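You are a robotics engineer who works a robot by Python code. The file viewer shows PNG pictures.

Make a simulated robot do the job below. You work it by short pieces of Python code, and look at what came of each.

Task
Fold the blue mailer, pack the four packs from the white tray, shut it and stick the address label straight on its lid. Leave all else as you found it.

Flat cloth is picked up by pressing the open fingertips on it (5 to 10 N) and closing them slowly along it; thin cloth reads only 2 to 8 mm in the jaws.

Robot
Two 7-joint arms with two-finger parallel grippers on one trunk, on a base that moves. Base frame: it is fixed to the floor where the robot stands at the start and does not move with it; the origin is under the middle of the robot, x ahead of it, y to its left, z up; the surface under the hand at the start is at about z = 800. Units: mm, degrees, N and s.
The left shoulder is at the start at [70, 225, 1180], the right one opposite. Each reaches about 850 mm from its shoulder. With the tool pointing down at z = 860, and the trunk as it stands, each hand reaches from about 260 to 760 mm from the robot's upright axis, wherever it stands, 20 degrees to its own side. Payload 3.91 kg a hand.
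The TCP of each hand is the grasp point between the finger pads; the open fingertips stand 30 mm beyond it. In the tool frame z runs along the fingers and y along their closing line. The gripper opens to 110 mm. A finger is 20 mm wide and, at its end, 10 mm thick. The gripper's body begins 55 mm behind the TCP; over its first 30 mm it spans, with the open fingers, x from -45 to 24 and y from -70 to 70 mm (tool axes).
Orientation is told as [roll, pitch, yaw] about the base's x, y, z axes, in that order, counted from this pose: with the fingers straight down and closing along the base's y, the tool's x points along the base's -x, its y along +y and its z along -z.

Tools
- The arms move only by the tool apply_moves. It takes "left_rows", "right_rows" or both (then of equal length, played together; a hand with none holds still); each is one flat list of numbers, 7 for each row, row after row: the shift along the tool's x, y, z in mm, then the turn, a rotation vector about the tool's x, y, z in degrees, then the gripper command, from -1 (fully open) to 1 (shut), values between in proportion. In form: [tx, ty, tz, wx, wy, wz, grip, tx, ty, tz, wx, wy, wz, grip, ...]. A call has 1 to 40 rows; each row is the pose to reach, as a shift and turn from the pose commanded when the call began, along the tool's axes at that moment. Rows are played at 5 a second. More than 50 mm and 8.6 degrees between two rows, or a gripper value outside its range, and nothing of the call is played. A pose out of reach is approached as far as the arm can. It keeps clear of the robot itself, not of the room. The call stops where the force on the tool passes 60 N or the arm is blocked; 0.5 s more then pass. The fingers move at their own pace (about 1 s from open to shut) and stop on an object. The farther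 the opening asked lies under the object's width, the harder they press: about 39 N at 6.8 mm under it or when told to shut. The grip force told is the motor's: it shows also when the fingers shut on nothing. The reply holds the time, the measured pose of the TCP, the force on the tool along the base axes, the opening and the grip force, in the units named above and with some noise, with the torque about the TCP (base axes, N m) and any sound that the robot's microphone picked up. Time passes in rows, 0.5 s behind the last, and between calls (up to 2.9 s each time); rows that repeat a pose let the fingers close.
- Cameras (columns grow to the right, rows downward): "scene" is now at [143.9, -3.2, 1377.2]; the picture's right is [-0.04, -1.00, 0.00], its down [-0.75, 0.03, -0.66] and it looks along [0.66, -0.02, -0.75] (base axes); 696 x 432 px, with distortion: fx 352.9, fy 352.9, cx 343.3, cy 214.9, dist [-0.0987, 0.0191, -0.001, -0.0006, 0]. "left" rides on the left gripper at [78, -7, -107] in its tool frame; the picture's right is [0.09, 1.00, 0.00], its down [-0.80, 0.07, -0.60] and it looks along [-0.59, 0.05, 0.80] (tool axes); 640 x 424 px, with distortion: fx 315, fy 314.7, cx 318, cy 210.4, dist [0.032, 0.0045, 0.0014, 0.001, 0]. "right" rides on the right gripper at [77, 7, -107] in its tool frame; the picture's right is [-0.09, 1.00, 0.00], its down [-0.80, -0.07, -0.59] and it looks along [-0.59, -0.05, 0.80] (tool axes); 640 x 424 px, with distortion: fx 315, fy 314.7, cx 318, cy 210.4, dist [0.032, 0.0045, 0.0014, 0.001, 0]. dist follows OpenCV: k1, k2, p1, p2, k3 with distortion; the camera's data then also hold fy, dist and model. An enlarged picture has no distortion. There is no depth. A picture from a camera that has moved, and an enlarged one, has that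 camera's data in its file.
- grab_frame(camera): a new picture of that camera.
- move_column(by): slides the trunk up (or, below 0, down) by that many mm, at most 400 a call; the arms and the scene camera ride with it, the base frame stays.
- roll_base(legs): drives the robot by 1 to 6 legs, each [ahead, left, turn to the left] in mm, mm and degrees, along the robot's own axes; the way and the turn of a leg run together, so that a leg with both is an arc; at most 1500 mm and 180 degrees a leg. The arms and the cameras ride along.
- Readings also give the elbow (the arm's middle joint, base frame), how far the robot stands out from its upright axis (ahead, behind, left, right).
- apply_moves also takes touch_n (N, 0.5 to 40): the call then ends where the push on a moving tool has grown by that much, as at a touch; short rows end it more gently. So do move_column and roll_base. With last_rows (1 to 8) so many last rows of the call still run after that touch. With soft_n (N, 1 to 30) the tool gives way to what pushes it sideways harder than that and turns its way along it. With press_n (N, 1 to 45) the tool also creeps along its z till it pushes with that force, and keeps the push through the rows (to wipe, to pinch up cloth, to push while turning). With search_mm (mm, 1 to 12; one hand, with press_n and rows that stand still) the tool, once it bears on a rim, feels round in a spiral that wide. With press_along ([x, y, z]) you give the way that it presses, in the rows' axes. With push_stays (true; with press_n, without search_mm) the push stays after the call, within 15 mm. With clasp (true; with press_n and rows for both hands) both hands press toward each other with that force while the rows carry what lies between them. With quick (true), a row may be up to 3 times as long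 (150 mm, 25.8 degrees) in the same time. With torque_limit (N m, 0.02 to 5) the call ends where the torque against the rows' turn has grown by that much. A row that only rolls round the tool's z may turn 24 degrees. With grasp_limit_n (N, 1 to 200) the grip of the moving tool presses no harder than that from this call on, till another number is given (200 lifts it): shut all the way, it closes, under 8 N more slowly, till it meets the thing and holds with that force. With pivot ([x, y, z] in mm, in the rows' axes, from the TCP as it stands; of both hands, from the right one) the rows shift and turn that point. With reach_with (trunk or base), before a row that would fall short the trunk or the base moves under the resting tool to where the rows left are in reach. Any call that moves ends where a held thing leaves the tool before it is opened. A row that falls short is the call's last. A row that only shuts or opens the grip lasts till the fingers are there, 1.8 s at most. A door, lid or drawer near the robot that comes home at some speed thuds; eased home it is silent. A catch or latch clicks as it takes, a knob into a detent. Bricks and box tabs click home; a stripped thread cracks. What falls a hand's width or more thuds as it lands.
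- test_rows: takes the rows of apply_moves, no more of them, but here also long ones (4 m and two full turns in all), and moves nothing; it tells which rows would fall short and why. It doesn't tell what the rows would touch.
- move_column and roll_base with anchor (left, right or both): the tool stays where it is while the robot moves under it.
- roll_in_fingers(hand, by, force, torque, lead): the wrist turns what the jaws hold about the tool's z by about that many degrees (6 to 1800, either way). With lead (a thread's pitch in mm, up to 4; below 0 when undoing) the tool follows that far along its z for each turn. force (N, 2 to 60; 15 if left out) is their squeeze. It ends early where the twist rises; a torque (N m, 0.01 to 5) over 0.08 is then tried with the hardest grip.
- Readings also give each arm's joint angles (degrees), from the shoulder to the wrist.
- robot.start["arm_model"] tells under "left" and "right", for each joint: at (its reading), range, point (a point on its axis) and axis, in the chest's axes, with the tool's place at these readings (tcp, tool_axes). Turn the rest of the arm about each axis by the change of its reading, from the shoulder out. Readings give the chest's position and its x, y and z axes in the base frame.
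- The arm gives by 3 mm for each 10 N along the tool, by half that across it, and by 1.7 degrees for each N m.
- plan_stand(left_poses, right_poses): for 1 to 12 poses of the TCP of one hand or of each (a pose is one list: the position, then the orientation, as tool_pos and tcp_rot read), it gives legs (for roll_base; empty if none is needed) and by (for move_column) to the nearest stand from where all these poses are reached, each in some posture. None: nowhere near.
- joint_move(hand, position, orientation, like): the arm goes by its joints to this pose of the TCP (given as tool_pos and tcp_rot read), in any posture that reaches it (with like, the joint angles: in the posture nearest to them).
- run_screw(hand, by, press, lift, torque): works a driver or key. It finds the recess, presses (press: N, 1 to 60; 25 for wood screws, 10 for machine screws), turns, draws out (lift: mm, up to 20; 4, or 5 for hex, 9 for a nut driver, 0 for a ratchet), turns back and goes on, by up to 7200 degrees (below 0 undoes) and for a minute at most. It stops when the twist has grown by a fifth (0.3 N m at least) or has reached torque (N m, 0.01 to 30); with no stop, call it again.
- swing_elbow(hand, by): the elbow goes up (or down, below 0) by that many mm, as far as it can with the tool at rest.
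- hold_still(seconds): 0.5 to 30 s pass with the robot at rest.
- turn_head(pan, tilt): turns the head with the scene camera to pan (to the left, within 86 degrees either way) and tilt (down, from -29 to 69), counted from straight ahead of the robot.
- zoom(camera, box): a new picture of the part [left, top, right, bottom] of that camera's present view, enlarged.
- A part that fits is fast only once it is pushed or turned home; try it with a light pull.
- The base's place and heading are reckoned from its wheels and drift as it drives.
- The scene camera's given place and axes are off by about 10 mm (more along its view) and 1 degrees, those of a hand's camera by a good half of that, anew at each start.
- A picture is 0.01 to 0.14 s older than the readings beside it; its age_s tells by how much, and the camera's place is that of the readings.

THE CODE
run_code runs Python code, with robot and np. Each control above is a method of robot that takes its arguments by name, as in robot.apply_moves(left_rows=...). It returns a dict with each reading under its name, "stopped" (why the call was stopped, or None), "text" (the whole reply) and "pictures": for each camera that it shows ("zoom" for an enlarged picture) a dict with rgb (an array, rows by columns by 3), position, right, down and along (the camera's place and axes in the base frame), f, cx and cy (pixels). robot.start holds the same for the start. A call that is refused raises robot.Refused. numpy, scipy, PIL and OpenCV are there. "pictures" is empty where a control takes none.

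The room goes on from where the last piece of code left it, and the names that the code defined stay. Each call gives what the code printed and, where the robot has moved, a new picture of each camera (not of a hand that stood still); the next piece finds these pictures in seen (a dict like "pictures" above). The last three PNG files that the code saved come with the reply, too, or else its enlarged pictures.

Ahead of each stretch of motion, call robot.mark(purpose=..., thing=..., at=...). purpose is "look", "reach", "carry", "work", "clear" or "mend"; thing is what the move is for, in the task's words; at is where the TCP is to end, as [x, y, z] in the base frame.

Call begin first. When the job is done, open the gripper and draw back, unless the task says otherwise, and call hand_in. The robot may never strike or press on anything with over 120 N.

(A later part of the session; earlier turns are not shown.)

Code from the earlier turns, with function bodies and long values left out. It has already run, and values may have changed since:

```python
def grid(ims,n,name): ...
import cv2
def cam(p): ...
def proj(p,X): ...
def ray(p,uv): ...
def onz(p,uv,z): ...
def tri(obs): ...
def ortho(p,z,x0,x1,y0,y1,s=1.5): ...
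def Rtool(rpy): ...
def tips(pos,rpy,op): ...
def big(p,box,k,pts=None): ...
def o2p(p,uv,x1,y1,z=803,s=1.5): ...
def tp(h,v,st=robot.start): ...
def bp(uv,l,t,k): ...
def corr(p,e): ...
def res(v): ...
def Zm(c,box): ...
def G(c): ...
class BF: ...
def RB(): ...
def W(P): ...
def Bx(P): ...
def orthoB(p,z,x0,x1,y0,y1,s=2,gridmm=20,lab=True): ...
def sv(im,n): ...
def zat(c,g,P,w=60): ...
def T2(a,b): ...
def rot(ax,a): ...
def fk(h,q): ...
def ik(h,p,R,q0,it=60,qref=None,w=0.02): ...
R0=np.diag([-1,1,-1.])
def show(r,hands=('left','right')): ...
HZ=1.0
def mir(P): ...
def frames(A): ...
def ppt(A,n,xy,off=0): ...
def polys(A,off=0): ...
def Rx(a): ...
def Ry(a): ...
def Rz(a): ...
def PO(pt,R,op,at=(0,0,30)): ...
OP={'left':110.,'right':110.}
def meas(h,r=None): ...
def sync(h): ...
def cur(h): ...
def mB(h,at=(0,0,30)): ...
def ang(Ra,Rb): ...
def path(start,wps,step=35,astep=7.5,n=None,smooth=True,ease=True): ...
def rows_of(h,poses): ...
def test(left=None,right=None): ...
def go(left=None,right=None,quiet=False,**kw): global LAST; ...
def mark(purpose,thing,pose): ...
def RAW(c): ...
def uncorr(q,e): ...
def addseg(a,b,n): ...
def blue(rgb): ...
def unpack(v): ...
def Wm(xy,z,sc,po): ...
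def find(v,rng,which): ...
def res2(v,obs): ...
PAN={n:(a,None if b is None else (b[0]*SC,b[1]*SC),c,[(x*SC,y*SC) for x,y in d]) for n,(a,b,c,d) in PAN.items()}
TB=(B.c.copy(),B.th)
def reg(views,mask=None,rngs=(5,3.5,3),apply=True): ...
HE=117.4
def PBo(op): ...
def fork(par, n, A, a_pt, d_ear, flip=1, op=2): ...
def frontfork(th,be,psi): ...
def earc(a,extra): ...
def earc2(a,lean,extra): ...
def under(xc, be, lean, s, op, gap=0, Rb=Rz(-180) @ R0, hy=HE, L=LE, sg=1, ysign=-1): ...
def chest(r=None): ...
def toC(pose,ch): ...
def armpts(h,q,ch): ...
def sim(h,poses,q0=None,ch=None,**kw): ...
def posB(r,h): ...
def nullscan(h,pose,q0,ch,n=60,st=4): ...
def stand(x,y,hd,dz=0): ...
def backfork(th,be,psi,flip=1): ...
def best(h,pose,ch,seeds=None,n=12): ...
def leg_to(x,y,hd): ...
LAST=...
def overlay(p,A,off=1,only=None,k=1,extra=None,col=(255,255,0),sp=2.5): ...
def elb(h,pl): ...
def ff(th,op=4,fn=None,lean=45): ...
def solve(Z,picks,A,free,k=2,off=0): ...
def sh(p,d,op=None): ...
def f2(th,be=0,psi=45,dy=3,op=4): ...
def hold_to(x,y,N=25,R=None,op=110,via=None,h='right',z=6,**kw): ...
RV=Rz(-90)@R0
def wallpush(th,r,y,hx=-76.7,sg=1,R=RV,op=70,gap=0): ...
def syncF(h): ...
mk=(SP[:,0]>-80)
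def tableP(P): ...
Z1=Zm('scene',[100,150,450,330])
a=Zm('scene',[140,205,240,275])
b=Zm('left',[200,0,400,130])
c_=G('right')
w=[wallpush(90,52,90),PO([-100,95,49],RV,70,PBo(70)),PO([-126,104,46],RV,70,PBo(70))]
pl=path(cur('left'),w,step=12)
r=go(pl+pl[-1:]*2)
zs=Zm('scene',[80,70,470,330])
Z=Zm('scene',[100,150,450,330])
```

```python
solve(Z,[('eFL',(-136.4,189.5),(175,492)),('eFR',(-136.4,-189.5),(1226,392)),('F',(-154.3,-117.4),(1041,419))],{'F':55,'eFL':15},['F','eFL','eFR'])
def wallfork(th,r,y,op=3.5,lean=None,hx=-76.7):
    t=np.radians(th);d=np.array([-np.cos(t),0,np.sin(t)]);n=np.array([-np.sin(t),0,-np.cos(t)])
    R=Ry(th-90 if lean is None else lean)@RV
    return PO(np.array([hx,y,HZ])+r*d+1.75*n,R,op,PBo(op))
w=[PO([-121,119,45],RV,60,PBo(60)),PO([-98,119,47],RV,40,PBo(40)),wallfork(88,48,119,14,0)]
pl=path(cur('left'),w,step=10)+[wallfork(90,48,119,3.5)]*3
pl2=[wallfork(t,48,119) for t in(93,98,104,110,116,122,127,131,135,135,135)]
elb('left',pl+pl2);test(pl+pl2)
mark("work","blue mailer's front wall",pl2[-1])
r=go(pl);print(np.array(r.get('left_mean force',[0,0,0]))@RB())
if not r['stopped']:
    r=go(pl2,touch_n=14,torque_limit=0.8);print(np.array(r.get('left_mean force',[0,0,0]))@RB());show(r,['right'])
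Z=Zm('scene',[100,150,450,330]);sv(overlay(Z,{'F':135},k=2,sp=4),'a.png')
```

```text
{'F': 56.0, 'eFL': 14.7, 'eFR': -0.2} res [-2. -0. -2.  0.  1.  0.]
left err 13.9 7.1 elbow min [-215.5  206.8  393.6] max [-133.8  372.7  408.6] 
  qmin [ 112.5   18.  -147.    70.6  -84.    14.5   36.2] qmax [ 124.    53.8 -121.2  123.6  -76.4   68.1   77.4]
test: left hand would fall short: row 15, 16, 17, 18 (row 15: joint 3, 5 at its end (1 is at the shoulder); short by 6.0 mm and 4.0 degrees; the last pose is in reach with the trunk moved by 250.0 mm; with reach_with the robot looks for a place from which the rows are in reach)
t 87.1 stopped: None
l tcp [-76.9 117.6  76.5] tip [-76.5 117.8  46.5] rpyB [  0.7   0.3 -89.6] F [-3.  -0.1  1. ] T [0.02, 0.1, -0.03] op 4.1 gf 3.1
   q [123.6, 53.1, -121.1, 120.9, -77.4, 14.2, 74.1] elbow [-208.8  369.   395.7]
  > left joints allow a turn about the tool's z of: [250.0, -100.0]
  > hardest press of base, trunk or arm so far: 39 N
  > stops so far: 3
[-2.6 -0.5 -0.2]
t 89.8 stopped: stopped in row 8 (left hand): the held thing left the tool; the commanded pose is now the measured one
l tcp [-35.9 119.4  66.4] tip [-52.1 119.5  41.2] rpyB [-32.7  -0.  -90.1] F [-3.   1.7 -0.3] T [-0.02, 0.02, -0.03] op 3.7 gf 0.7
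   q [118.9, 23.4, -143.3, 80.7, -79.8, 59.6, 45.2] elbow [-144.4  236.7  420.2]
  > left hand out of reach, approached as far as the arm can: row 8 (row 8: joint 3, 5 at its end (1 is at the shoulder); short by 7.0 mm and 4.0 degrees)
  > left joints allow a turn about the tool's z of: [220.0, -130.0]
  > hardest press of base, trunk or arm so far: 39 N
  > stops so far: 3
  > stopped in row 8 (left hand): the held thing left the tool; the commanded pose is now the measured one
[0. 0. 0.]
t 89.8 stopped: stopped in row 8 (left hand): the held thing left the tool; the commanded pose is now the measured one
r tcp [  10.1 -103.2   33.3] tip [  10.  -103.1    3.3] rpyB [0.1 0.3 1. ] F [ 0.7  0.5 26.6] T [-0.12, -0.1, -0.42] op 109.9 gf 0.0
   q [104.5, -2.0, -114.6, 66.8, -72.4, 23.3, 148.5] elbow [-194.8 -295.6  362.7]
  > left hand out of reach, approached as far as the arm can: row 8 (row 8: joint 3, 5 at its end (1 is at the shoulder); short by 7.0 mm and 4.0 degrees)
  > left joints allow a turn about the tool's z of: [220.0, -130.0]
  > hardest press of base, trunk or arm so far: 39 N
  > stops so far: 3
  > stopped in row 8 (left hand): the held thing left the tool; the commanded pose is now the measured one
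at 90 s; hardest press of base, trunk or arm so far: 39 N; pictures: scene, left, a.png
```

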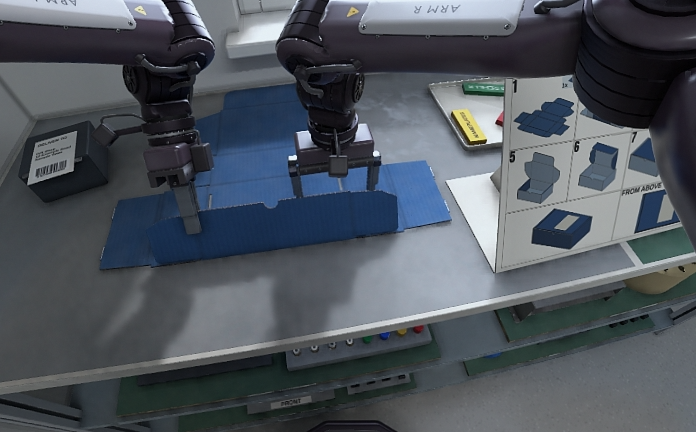

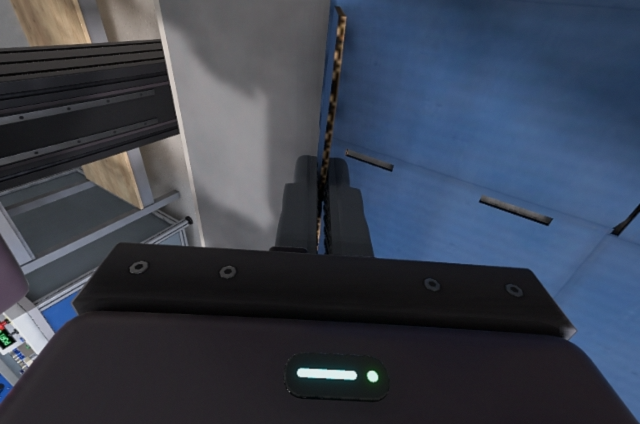

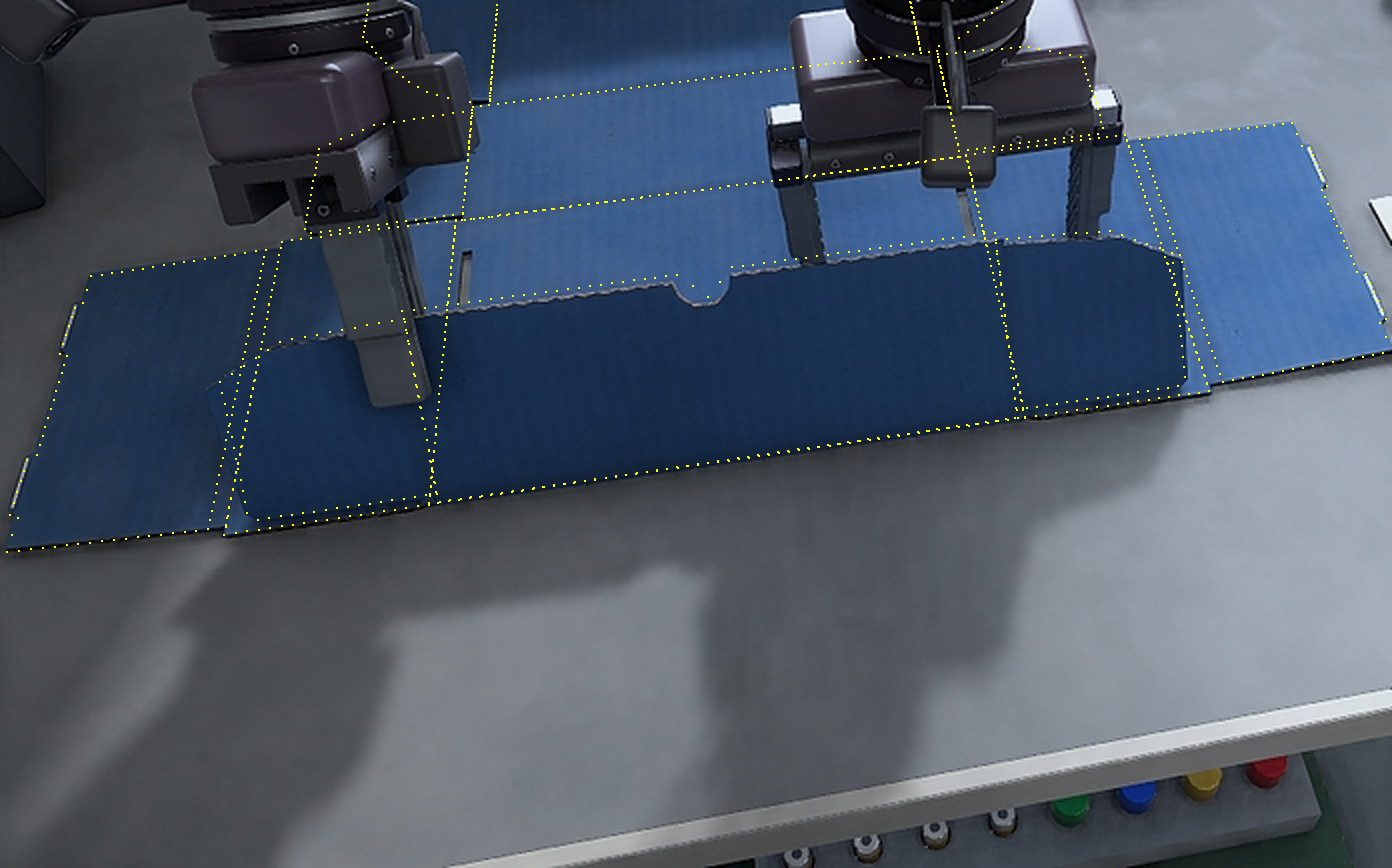

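```python
syncF('left');OP['left']=3.7
w=[wallfork(127,48,119,18,25),wallfork(137,50,119,28,15),wallfork(150,53,119,36,5),wallfork(162,55,119,36,0),wallfork(171,55,119,36,0)]
pl=path(cur('left'),w,step=6,astep=4,ease=False)
def ok(left=None,right=None):
    a={}
    for h,ps in(('left',left),('right',right)):
        if ps is not None:
            if len(ps)>40: ps=[ps[int(round(i))] for i in np.linspace(0,len(ps)-1,40)]
            a[h+'_rows']=rows_of(h,ps)
    t=robot.test_rows(**a)['text']
    if 'every row is in reach' not in t: raise Exception(t)
elb('left',pl);ok(pl)
mark("work","blue mailer's front wall",pl[-1])
r=go(pl+pl[-1:]*3,touch_n=10);print(np.array(r.get('left_mean force',[0,0,0]))@RB(),mB('left',PBo(r['left_opening'])))
Z=Zm('scene',[100,150,450,330]);sv(overlay(Z,{'F':170},k=2,sp=4),'a.png')
```

```text
left err 0.0 0.0 elbow min [-184.9  248.4  417.3] max [-151.3  320.9  424.2] 
  qmin [ 119.4   26.  -141.1   83.   -77.5   19.4   49. ] qmax [ 125.1   41.  -135.2  104.2  -63.    54.7   67.3]
t 91.8 stopped: stopped in row 8 (left hand): the force on the tool changed by as much as was asked; the commanded pose now lies on the row's line, as far along as the tool got
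l tcp [-17.9 119.4  63.1] tip [-23.5 119.4  33.6] rpyB [-10.7   0.1 -90. ] F [-4.   1.9  4.2] T [0.05, 0.16, -0.03] op 33.5 gf 2.0
   q [124.7, 37.4, -135.1, 98.3, -69.6, 32.8, 62.6] elbow [-178.9  301.   422.4]
  > left joints allow a turn about the tool's z of: [240.0, -110.0]
  > hardest press of base, trunk or arm so far: 39 N
  > stops so far: 3
  > stopped in row 8 (left hand): the force on the tool changed by as much as was asked; the commanded pose now lies on the row's line, as far along as the tool got
[0. 0. 0.] [-39.9 119.5  36.7]
at 92 s; hardest press of base, trunk or arm so far: 39 N; pictures: scene, left, a.png
```

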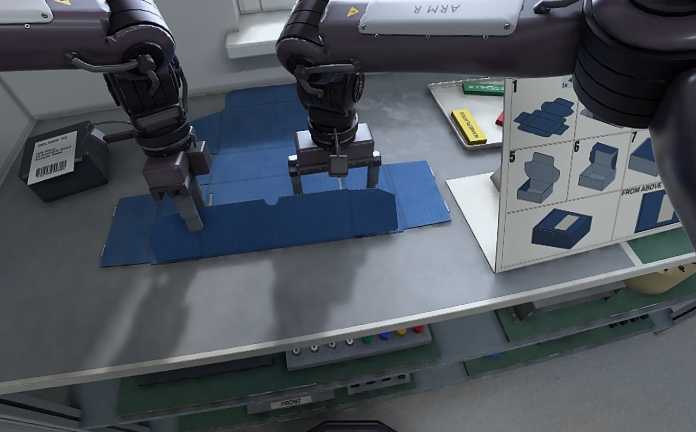

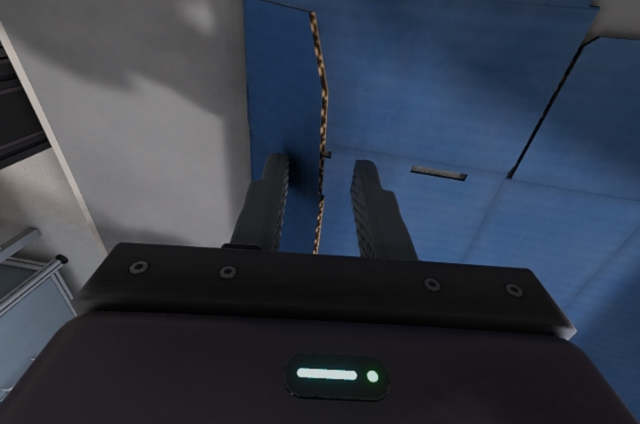

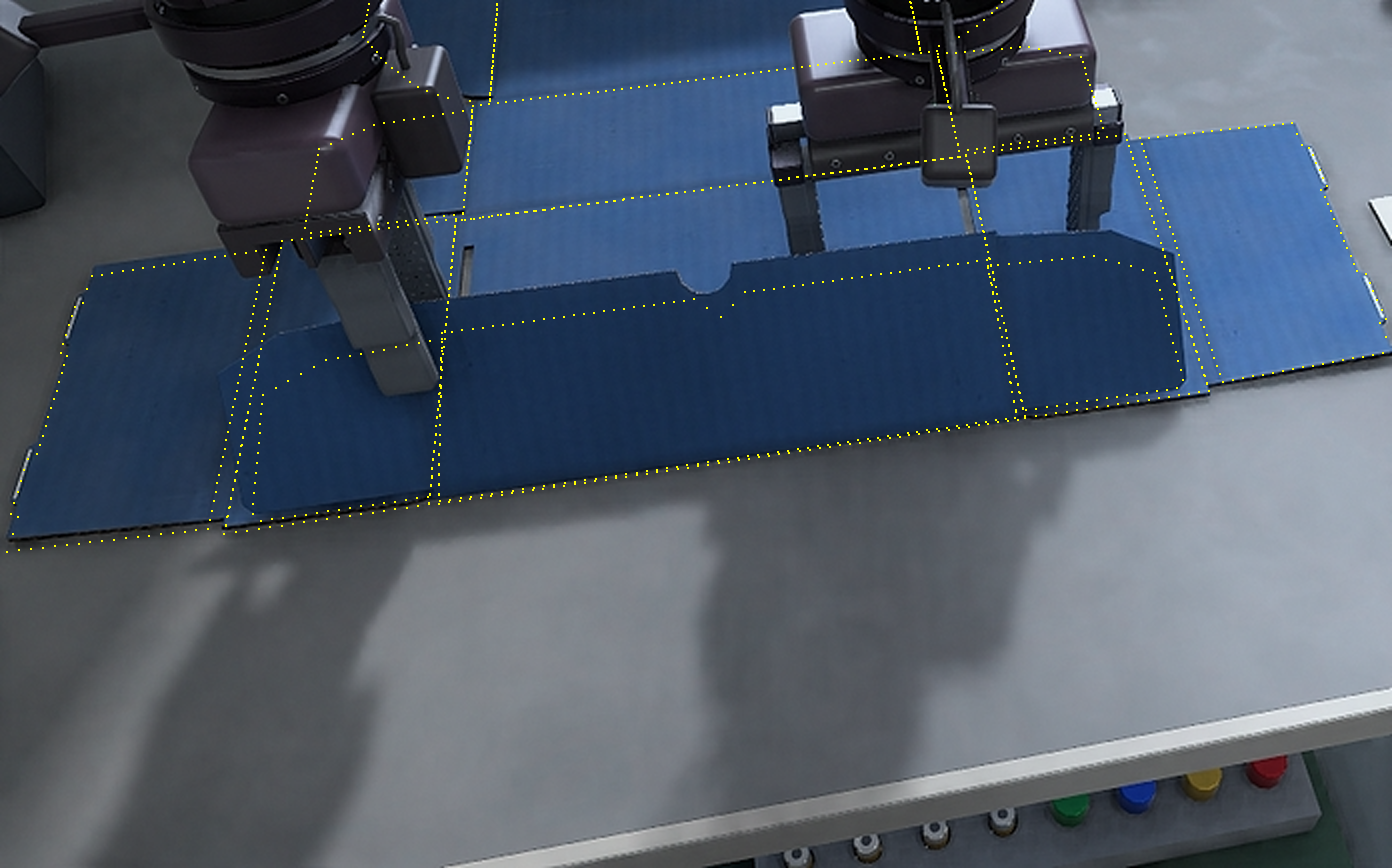

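```python
syncF('left');OP['left']=34
c=cur('left');p_a=mB('left',PBo(33.5))
pl=[sh(c,np.array([0.7,0,-0.7])*d) for d in(1,2,3,3,3,3)]
r=go(pl);print(np.array(r.get('left_mean force',[0,0,0]))@RB(),p_a,mB('left',PBo(r['left_opening'])));show(r,['right'])
Z=Zm('scene',[100,150,450,330]);sv(overlay(Z,{'F':135},k=2,sp=4),'a.png')
Zl=Zm('left',[200,0,440,260]);sv(Zl['rgb'],'b.png')
```

```text
t 93.1 stopped: None
l tcp [-16.8 118.8  61.3] tip [-22.3 118.8  31.8] rpyB [-10.6  -0.1 -90.2] F [-5.5  0.3  4.8] T [0.0, 0.24, 0.03] op 34.7 gf 2.3
   q [124.4, 37.5, -135.1, 98.1, -69.4, 32.8, 62.2] elbow [-177.   299.9  423.6]
  > left joints allow a turn about the tool's z of: [240.0, -110.0]
  > hardest press of base, trunk or arm so far: 39 N
  > stops so far: 3
[-4.7 -0.5  5.8] [-39.9 119.5  36.7] [-39.4 118.8  35. ]
t 93.1 stopped: None
r tcp [  10.3 -103.4   33.3] tip [  10.1 -103.4    3.3] rpyB [0.  0.3 1. ] F [ 1.2 -0.1 25.4] T [-0.08, -0.08, -0.42] op 109.8 gf 0.1
   q [104.5, -2.1, -114.7, 66.6, -72.4, 23.4, 148.4] elbow [-194.8 -295.6  362.7]
  > left joints allow a turn about the tool's z of: [240.0, -110.0]
  > hardest press of base, trunk or arm so far: 39 N
  > stops so far: 3
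at 93 s; hardest press of base, trunk or arm so far: 39 N; pictures: scene, a.png, b.png
```

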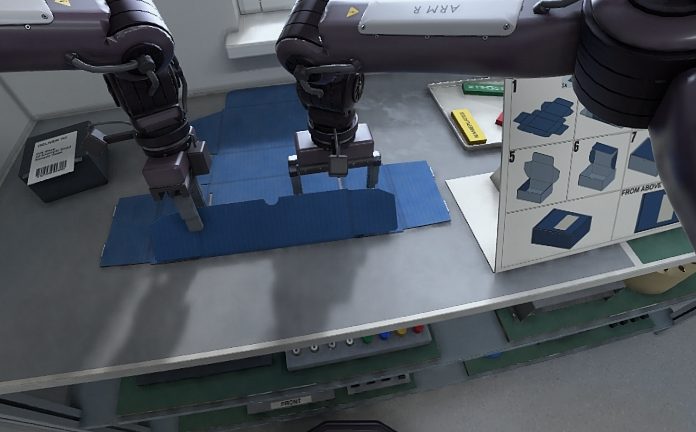

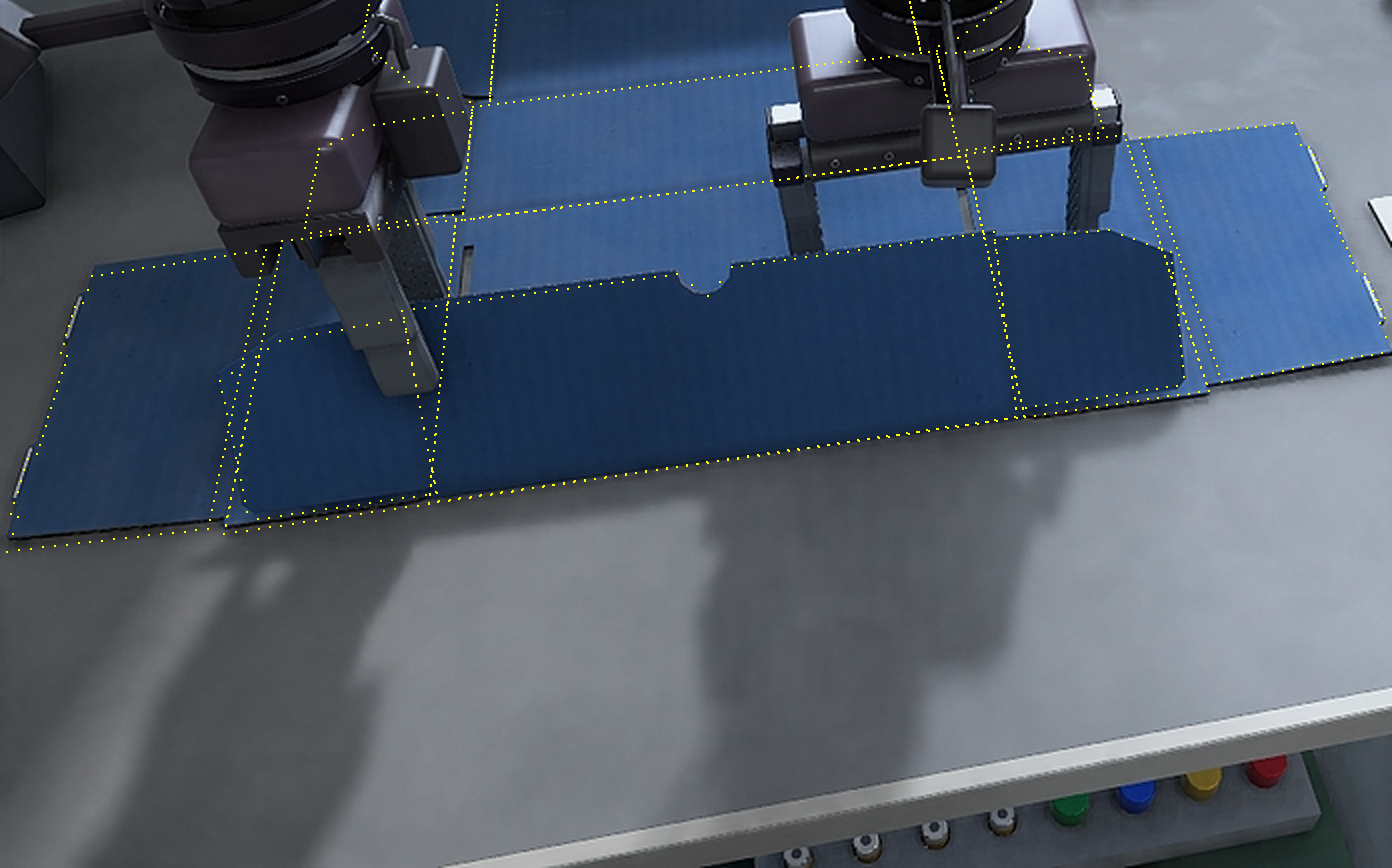

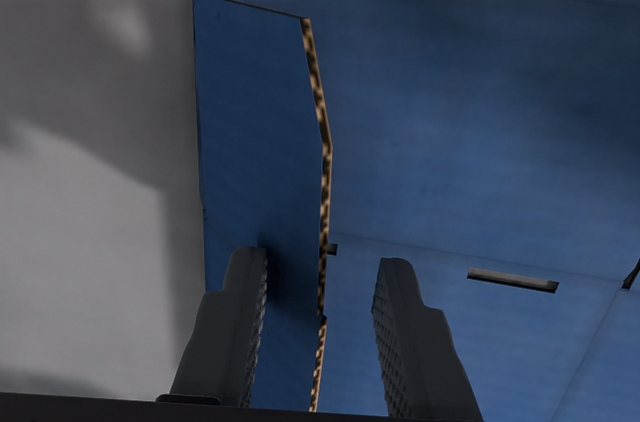

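```python
c=cur('left')
pl=[sh(c,np.array([0.62,0,-0.78])*d) for d in(1.5,3,4.5,6,7,8,8,8)]
r=go(pl,touch_n=8);print(np.array(r.get('left_mean force',[0,0,0]))@RB(),mB('left',PBo(r['left_opening'])));show(r,['right'])
Z=Zm('scene',[100,150,450,330]);sv(overlay(Z,{'F':135},k=2,sp=4),'a.png')
Zl=Zm('left',[200,0,440,260]);sv(Zl['rgb'],'b.png')
```

```text
t 94.6 stopped: stopped in row 5 (left hand): the force on the tool changed by as much as was asked; the commanded pose now lies on the row's line, as far along as the tool got
l tcp [-15.5 119.3  60.8] tip [-21.3 119.4  31.4] rpyB [-11.2   0.2 -89.9] F [-5.   1.5  4.8] T [0.05, 0.22, 0.0] op 34.7 gf 2.7
   q [124.0, 37.0, -135.0, 97.2, -69.9, 33.4, 62.0] elbow [-173.6  301.9  425.2]
  > left joints allow a turn about the tool's z of: [240.0, -110.0]
  > hardest press of base, trunk or arm so far: 39 N
  > stops so far: 3
  > stopped in row 5 (left hand): the force on the tool changed by as much as was asked; the commanded pose now lies on the row's line, as far along as the tool got
[0. 0. 0.] [-38.3 119.4  34.7]
t 94.6 stopped: stopped in row 5 (left hand): the force on the tool changed by as much as was asked; the commanded pose now lies on the row's line, as far along as the tool got
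r tcp [  10.3 -103.4   33.3] tip [  10.1 -103.4    3.3] rpyB [0.  0.3 1. ] F [ 0.4  0.3 25.6] T [-0.09, -0.06, -0.36] op 109.8 gf 0.0
   q [104.5, -2.0, -114.7, 66.6, -72.4, 23.4, 148.4] elbow [-194.8 -295.6  362.7]
  > left joints allow a turn about the tool's z of: [240.0, -110.0]
  > hardest press of base, trunk or arm so far: 39 N
  > stops so far: 3
  > stopped in row 5 (left hand): the force on the tool changed by as much as was asked; the commanded pose now lies on the row's line, as far along as the tool got
at 95 s; hardest press of base, trunk or arm so far: 39 N; pictures: scene, a.png, b.png
```

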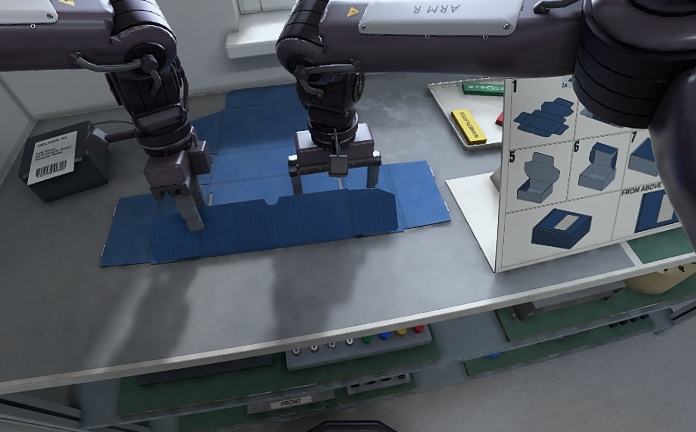

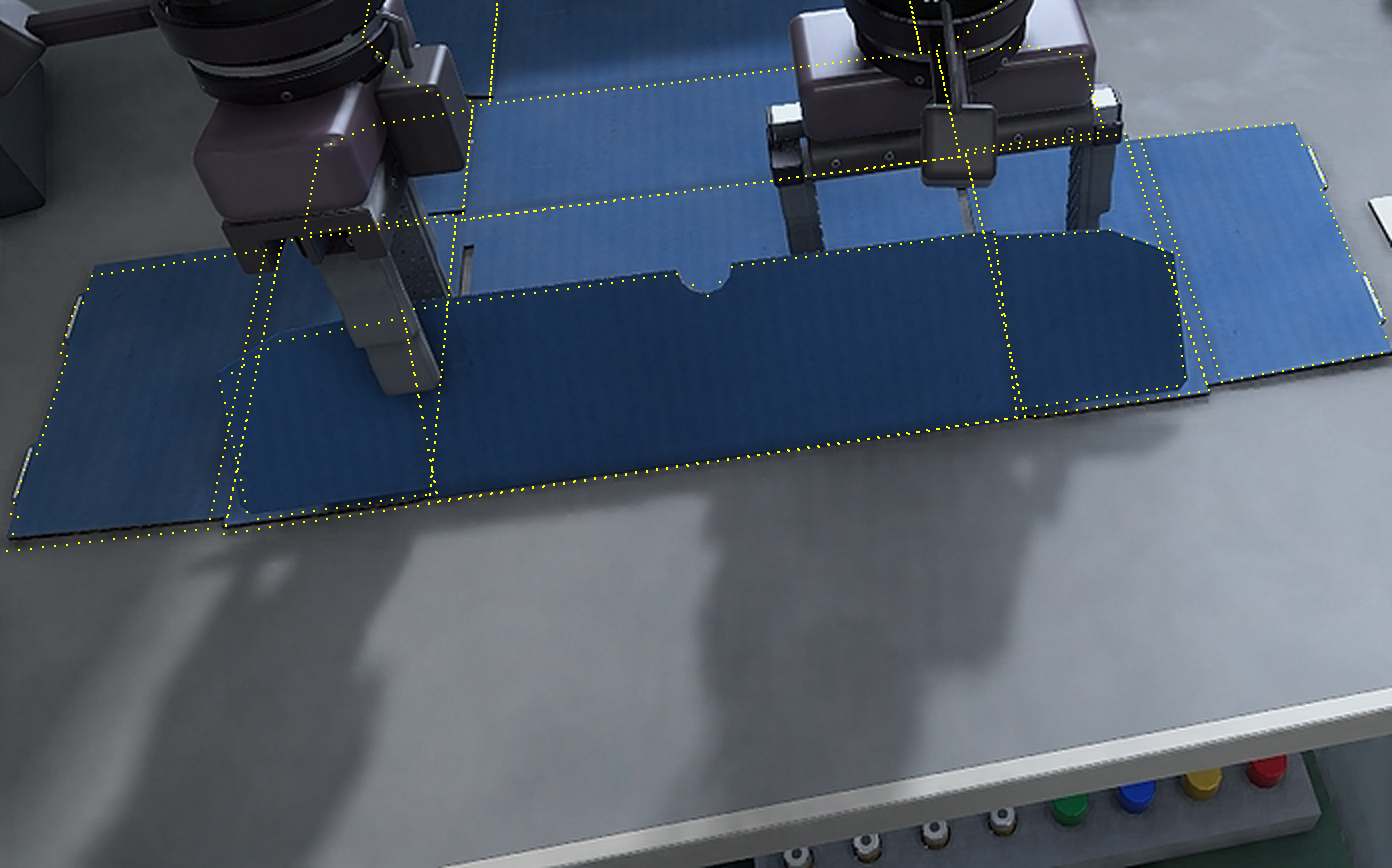

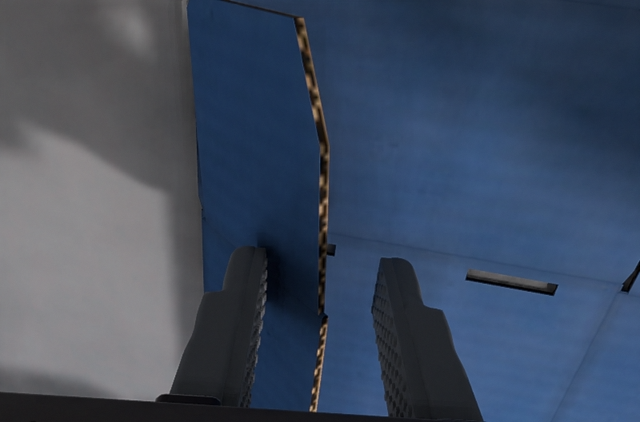

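```python
reg([Zm('scene',[80,70,470,330])],mask=mk,rngs=(8,5,3))
syncF('left');OP['left']=34
w=[wallfork(120,52,119,34,8),wallfork(100,52,119,34,3),wallfork(88,52,121,34,0),PO([-100,135,46],RV,34,PBo(34)),PO([-120,160,42],RV,34,PBo(34))]
pl=path(cur('left'),w,step=13);ok(pl)
mark("reach","blue mailer's front-left ear",pl[-1])
r=go(pl)
def gboxes(op):
    h=op/2;L=[]
    for s,n in((1,'f+'),(-1,'f-')):
        for nm,x,y0,y1,z0,z1 in((n,10.3,h,h+10,0,30),(n,10.5,h,h+14,-45,0),('car',14,h,h+20,-70,-45)):
            L.append((nm,np.array([-x,min(s*y0,s*y1),z0]),np.array([x,max(s*y0,s*y1),z1])))
    L+=[('body',np.array([-26,-68,-118.]),np.array([26,68,-55.])),('bump',np.array([-47,-25,-105.]),np.array([-24,25,-60.])),
        ('cam',np.array([62,-22,-135.]),np.array([106,22,-90.])),('brk',np.array([25,-10,-140.]),np.array([70,10,-112.]))]
    return L
def gwire(pose):
    out=[]
    for n,a,b in gboxes(pose[2]):
        for z in(a[2],b[2]): out.append(np.array([[a[0],a[1],z],[b[0],a[1],z],[b[0],b[1],z],[a[0],b[1],z]])@pose[1].T+pose[0])
    for z in(-125,-190): out.append(np.array([[48*np.cos(t),48*np.sin(t),z] for t in np.linspace(0,6.28,17)[:-1]])@pose[1].T+pose[0])
    return out
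def mpose(h): p,R=meas(h);return (Bx(p),RB().T@R,LAST[h+'_opening'])
Z=Zm('scene',[100,150,450,330]);sv(overlay(Z,{'F':66,'eFL':8},k=2,sp=4),'a.png')
Z2=Zm('scene',[20,0,450,330]);sv(overlay(Z2,{},only=[],k=2,sp=3,extra=gwire(mpose('left'))+gwire(mpose('right'))),'b.png')
```

```text
reg 59 [591.06, -161.55, -17.45] was [ 588.8 -160.7] -16.75 rms 0.49
t 96.8 stopped: None
l tcp [-103.   160.4   70.3] tip [-102.5  160.3   40.3] rpyB [  0.9  -0.2 -90.2] F [0.3 0.6 0.4] T [0.02, -0.03, -0.01] op 33.9 gf 0.4
   q [137.9, 59.7, -137.5, 127.6, -72.9, 14.2, 69.6] elbow [-259.5  395.6  406.4]
  > left joints allow a turn about the tool's z of: [240.0, -100.0]
  > hardest press of base, trunk or arm so far: 39 N
  > stops so far: 3
at 97 s; hardest press of base, trunk or arm so far: 39 N; pictures: scene, left, a.png, b.png
```

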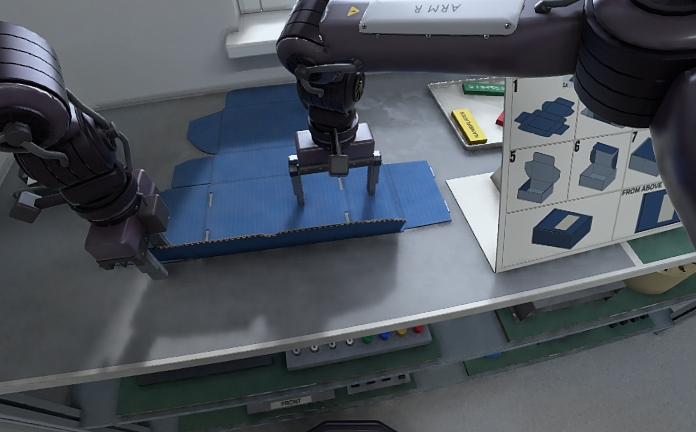

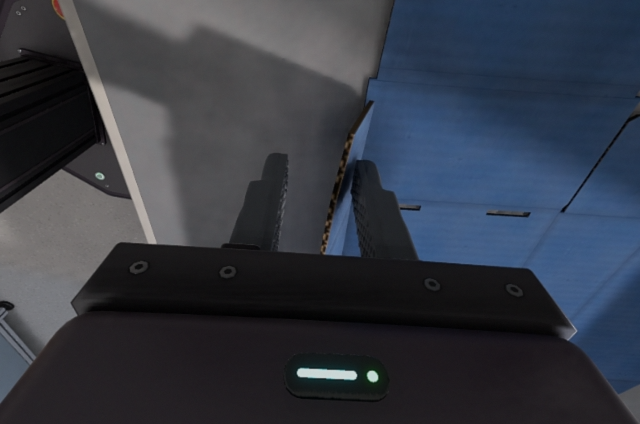

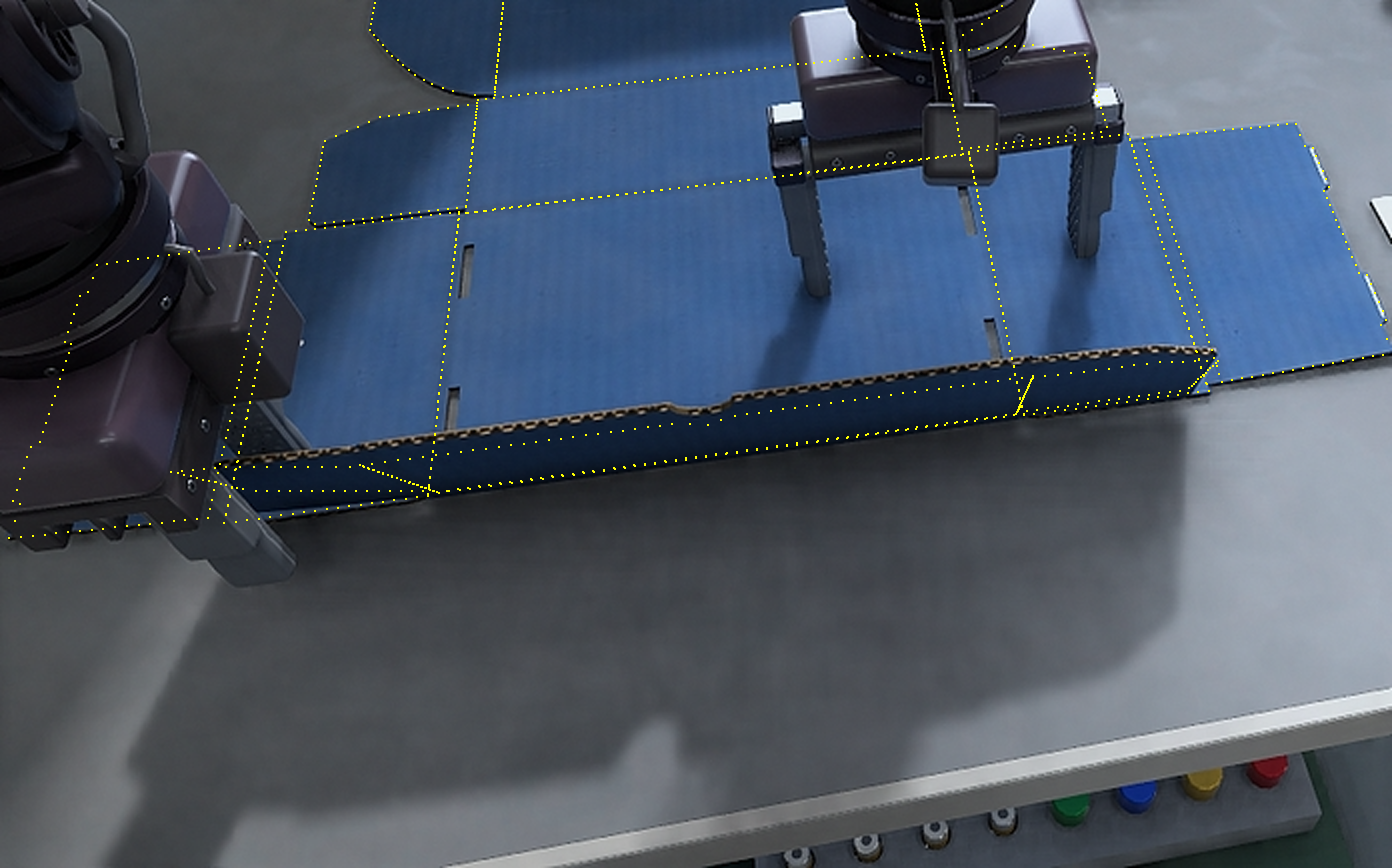

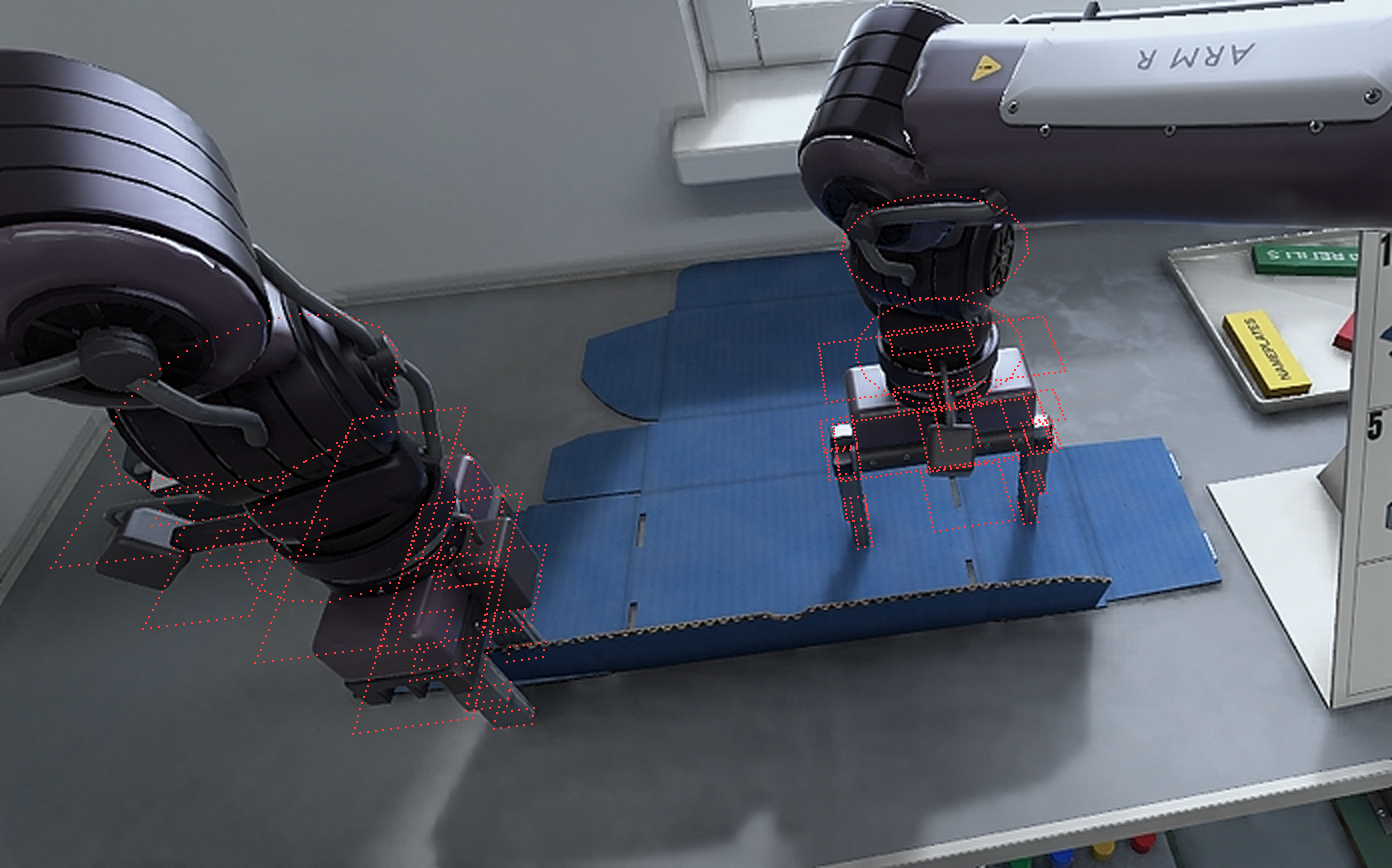

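```python
solve(Z,[('eFR',(-136.4,-189.5),(1216,352)),('F',(-154.3,-117.4),(1032,357)),('F',(-154.3,-11),(733,398))],{'F':70},['F','eFR'])
def gboxes(op):
    h=op/2;L=[]
    for s,n in((1,'f+'),(-1,'f-')):
        for nm,x,y0,y1,z0,z1 in((n,10.3,h,h+10,0,30),(n,10.5,h,h+14,-42,0),('car',13,h,h+16,-68,-42)):
            L.append((nm,np.array([-x,min(s*y0,s*y1),z0]),np.array([x,max(s*y0,s*y1),z1])))
    L+=[('body',np.array([-25,-58,-104.]),np.array([25,58,-55.])),('bump',np.array([-46,-22,-102.]),np.array([-24,22,-60.])),
        ('cam',np.array([66,-18,-130.]),np.array([102,18,-93.])),('brk',np.array([25,-9,-135.]),np.array([70,9,-112.]))]
    return L
def samp(P,st=4):
    P=np.array(P,float);lo,hi=P.min(0),P.max(0)
    g=np.array([(x,y) for x in np.arange(lo[0],hi[0],st) for y in np.arange(lo[1],hi[1],st)])
    ins=[cv2.pointPolygonTest(P.astype(np.float32),(float(a),float(b)),False)>=0 for a,b in g]
    e=np.concatenate([np.linspace(P[i],P[(i+1)%len(P)],max(2,int(np.linalg.norm(P[i]-P[(i+1)%len(P)])/1.5))) for i in range(len(P))])
    Q=np.r_[g[ins],e];return np.c_[Q,np.full(len(Q),HZ)]
SAM={n:samp(PAN[n][3]) for n in PAN}
def gdist(pose,X):
    Y=(X-pose[0])@pose[1];best=(1e9,'')
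    for n,a,b in gboxes(pose[2]):
        d=np.maximum(a-Y,Y-b);v=(np.linalg.norm(np.maximum(d,0),axis=1)+np.minimum(d.max(1),0)).min()
        if v<best[0]:best=(v,n)
    for rad,z0,z1 in((39,-150,-104),(50,-235,-150)):
        d=np.c_[np.hypot(Y[:,0],Y[:,1])-rad,np.maximum(z0-Y[:,2],Y[:,2]-z1)];v=(np.linalg.norm(np.maximum(d,0),axis=1)+np.minimum(d.max(1),0)).min()
        if v<best[0]:best=(v,'wrist')
    return best
def gpts(pose):
    L=[]
    for n,a,b in gboxes(pose[2]):
        L+=[(x,y,z) for x in np.linspace(a[0],b[0],max(2,int((b[0]-a[0])/10)+1)) for y in np.linspace(a[1],b[1],max(2,int((b[1]-a[1])/10)+1)) for z in np.linspace(a[2],b[2],max(2,int((b[2]-a[2])/10)+1))]
    for rad,zs_ in((39,(-110,-130,-150)),(50,(-155,-175,-195,-215,-235))):
        L+=[(rad*np.cos(t),rad*np.sin(t),z) for z in zs_ for t in np.linspace(0,6.28,20)]
    return np.array(L)@pose[1].T+pose[0]
def fromT(P): return Bx(np.array(P,float)@Rz(TB[1]).T+TB[0])
BOARD=np.array([[-177+172*u,y,262*u] for u in np.linspace(0,1,40) for y in np.arange(-314,-800,-8)])
DISP=np.array([np.array([126,311,0])+Rz(-13)@np.array([a,b,z]) for a in np.linspace(0,112,12) for b in np.linspace(0,118,12) for z in(0,25,50,75)])
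def clear(pose,A,other=None,lim=12,skip=()):
    T=frames(A);out=[]
    for n in PAN:
        if n in skip:continue
        v,g=gdist(pose,SAM[n]@T[n][0].T+T[n][1])
        if v-1.15<lim: out.append(f'{n}/{g}:{v-1.15:.0f}')
    X=gpts(pose)
    if X[:,2].min()<lim: out.append(f'table:{X[:,2].min():.0f}')
    for nm,Pts in(('board',BOARD),('disp',DISP)):
        v,g=gdist(pose,fromT(Pts))
        if v<35: out.append(f'{nm}/{g}:{v:.0f}')
    if other is not None:
        v,g=gdist(other,X)
        if v<40: out.append(f'other/{g}:{v:.0f}')
    return ' '.join(out)
def earpush(wall,ear,th,be,a,b,R,op,fs,off=13):
    # centre of one fingertip (fs = its side in tool y) on the ear's outer face
    sx=-1 if wall=='F' else 1;sy=1 if ear[-1]=='L' else -1
    P=ppt({wall:th,ear:be},ear,(sx*(76.3+a),sy*(HE+b)),-off)
    return PO(P,R,op,(0,fs*(op/2+5),30))
sync('left')
w=[PO([-108,168,40],RV,34,PBo(34))]+[earpush('F','eFL',th,be,a,b,RV,34,-1,o) for th,be,a,b,o in((86,10,38,52,7),(86,30,36,52,10),(84,55,33,52,12),(78,80,28,52,12),(72,105,25,52,12),(68,122,24,52,12),(66,138,24,52,12))]
for p in w: print(p[0]+p[1]@np.array([0,-22,30]))
pl=path(cur('left'),w,step=9);ok(pl)
mark("work","blue mailer's front-left ear",pl[-1])
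r=go(pl+pl[-1:]*2)
r=robot.hold_still(seconds=8);LAST=r;show(r,['left'])
Z=Zm('scene',[100,150,450,330]);sv(overlay(Z,{'F':68,'eFL':135},k=2,sp=4),'a.png')
```

```text
{'F': 71.4, 'eFR': -1.3} res [-1.  0. -2.  1. -1. -1.]
[-113.  168.   40.]
[-77.2 169.8  38.7]
[-61.9 167.4  37.7]
[-44.6 157.1  37.1]
[-34.4 138.2  38.2]
[-33.6 115.5  40.9]
[-38.8 100.   41.8]
[-46.4  86.8  40.3]
t 100.9 stopped: None
l tcp [-24.1  87.7  70.3] tip [-24.1  87.7  40.3] rpyB [  0.    0.  -90.1] F [0.4 0.5 1. ] T [-0.0, -0.02, -0.04] op 33.7 gf 0.1
   q [123.3, 40.8, -126.7, 107.2, -69.8, 19.4, 70.8] elbow [-184.   311.8  417. ]
  > left joints allow a turn about the tool's z of: [250.0, -100.0]
  > hardest press of base, trunk or arm so far: 39 N
  > stops so far: 3
t 108.9 stopped: None
l tcp [-24.   88.   70.1] tip [-24.   88.   40.1] rpyB [  0.    0.  -90.1] F [-0.8  1.5  1.4] T [0.02, -0.0, 0.01] op 33.7 gf 0.2
   q [123.3, 40.9, -126.7, 107.2, -69.8, 19.4, 70.8] elbow [-184.   311.8  417. ]
  > hardest press of base, trunk or arm so far: 39 N
  > stops so far: 3
at 109 s; hardest press of base, trunk or arm so far: 39 N; pictures: scene, left, a.png
```

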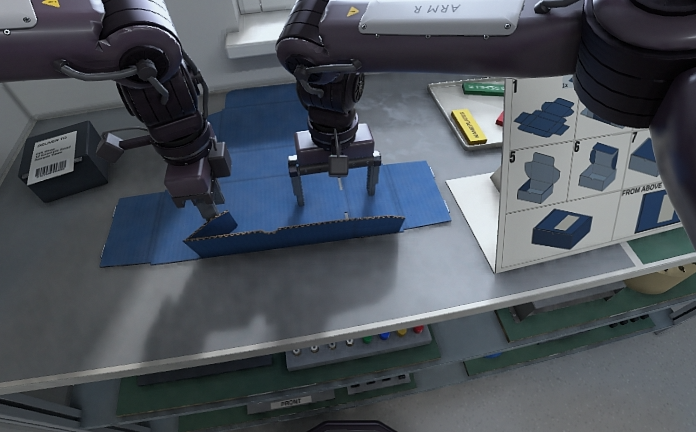

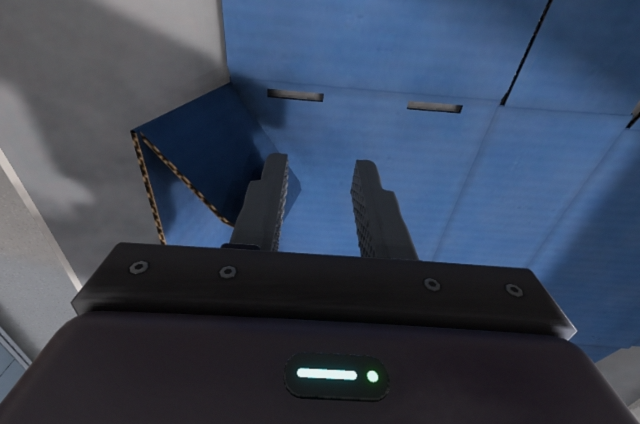

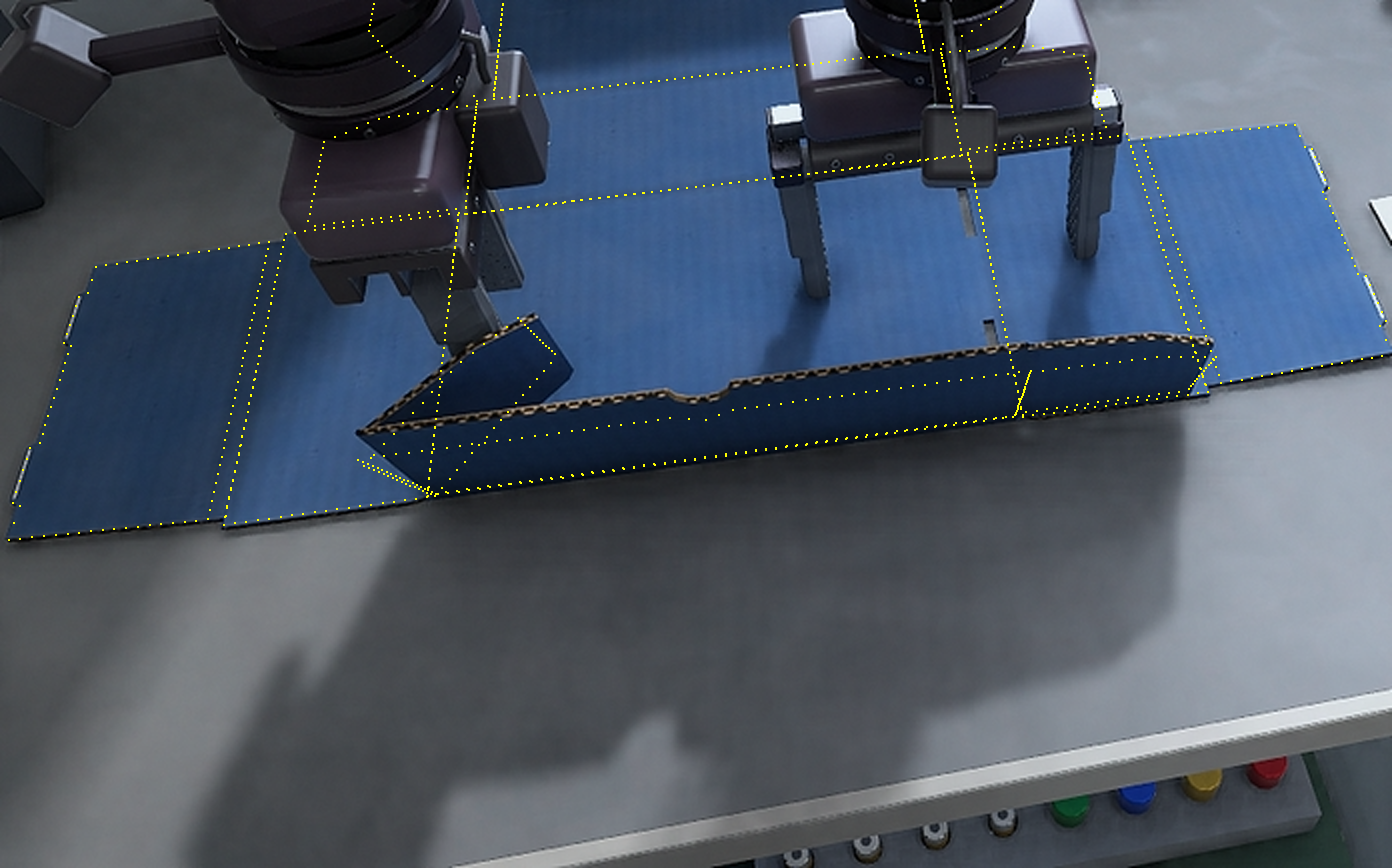

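```python
solve(Z,[('eFR',(-136.4,-189.5),(1212,342)),('F',(-154.3,117.4),(360,432)),('eFL',(-136.4,189.5),(535,315)),('eFL',(-84,189.5),(573,371))],{'F':70,'eFL':135},['F','eFL'])
sync('left');syncF('right')
ANG={'F':72,'eFL':72}
RLb=Rx(-2)@R0
def PA(op): return (0,op/2,30)
XB=118
wl=[earpush('F','eFL',72,100,30,56,RV,34,-1,16),PO([-5,150,55],Rz(-70)@R0,50),PO([80,158,35],Rx(-2)@Rz(-15)@R0,96),PO([XB,194,3],RLb,100,PA(100))]
pl=path(cur('left'),wl,step=28)
RH=Ry(-20)@R0
t=mB('right')
pr=path(cur('right'),[PO([t[0],t[1],12],R0,110)],step=10,ease=False)
pr+=path(pr[-1],[PO([-15,-102,17],Ry(-12)@R0,110),PO([-33,-102,9],RH,110)],n=8)
for p in pl[::2]: print('L',clear(p,ANG))
for p in pr[1::2]: print('R',clear(p,ANG))
elb('left',pl);elb('right',pr)
for th in(100,115,125,133): print(th,clear(pr[-1],{**ANG,'K':th},lim=25))
ok(pl);ok(right=pr)
```

```text
{'F': 75.5, 'eFL': 142.5} res [-1. -3. -3.  1.  2.  2. -1. -3.]
L 
L eFL/f-:-6
L eFL/f-:-6
L eFL/f-:-4
L 
L 
L 
L K/f-:4 eKL/f+:4 table:3
R base/f+:10 oR/f-:10
R 
R 
R base/f+:10 oR/f-:10
R base/f+:4 oR/f-:4 table:5
left err 0.1 0.0 elbow min [-208.7  267.3  360.5] max [-144.2  347.3  416.5] 
  qmin [ 106.4   31.6 -129.6   63.5  -74.7   20.3   63.7] qmax [ 125.9   47.8 -124.3  104.7  -70.4   25.2  130.9]
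right err 0.1 0.0 elbow min [-214.4 -358.9  363.7] max [-198.8 -295.2  381.7] 
  qmin [ 104.4   -2.  -114.7   66.1  -73.2   -5.8  148.6] qmax [ 107.7   10.5 -110.3  100.7  -66.1   23.7  170.6]
100 base/f+:4 F/body:15 eFR/body:15 oR/f-:4 table:5
115 base/f+:4 F/body:15 tuck/wrist:23 eFR/body:15 oR/f-:4 table:5
125 base/f+:4 F/body:15 lid/wrist:1 tuck/wrist:-27 eFR/body:15 dR/wrist:3 oR/f-:4 table:5
133 base/f+:4 F/body:15 lid/wrist:-24 tuck/wrist:-39 eFR/body:15 dR/wrist:-24 oR/f-:4 table:5
at 109 s; hardest press of base, trunk or arm so far: 39 N; pictures: scene
```

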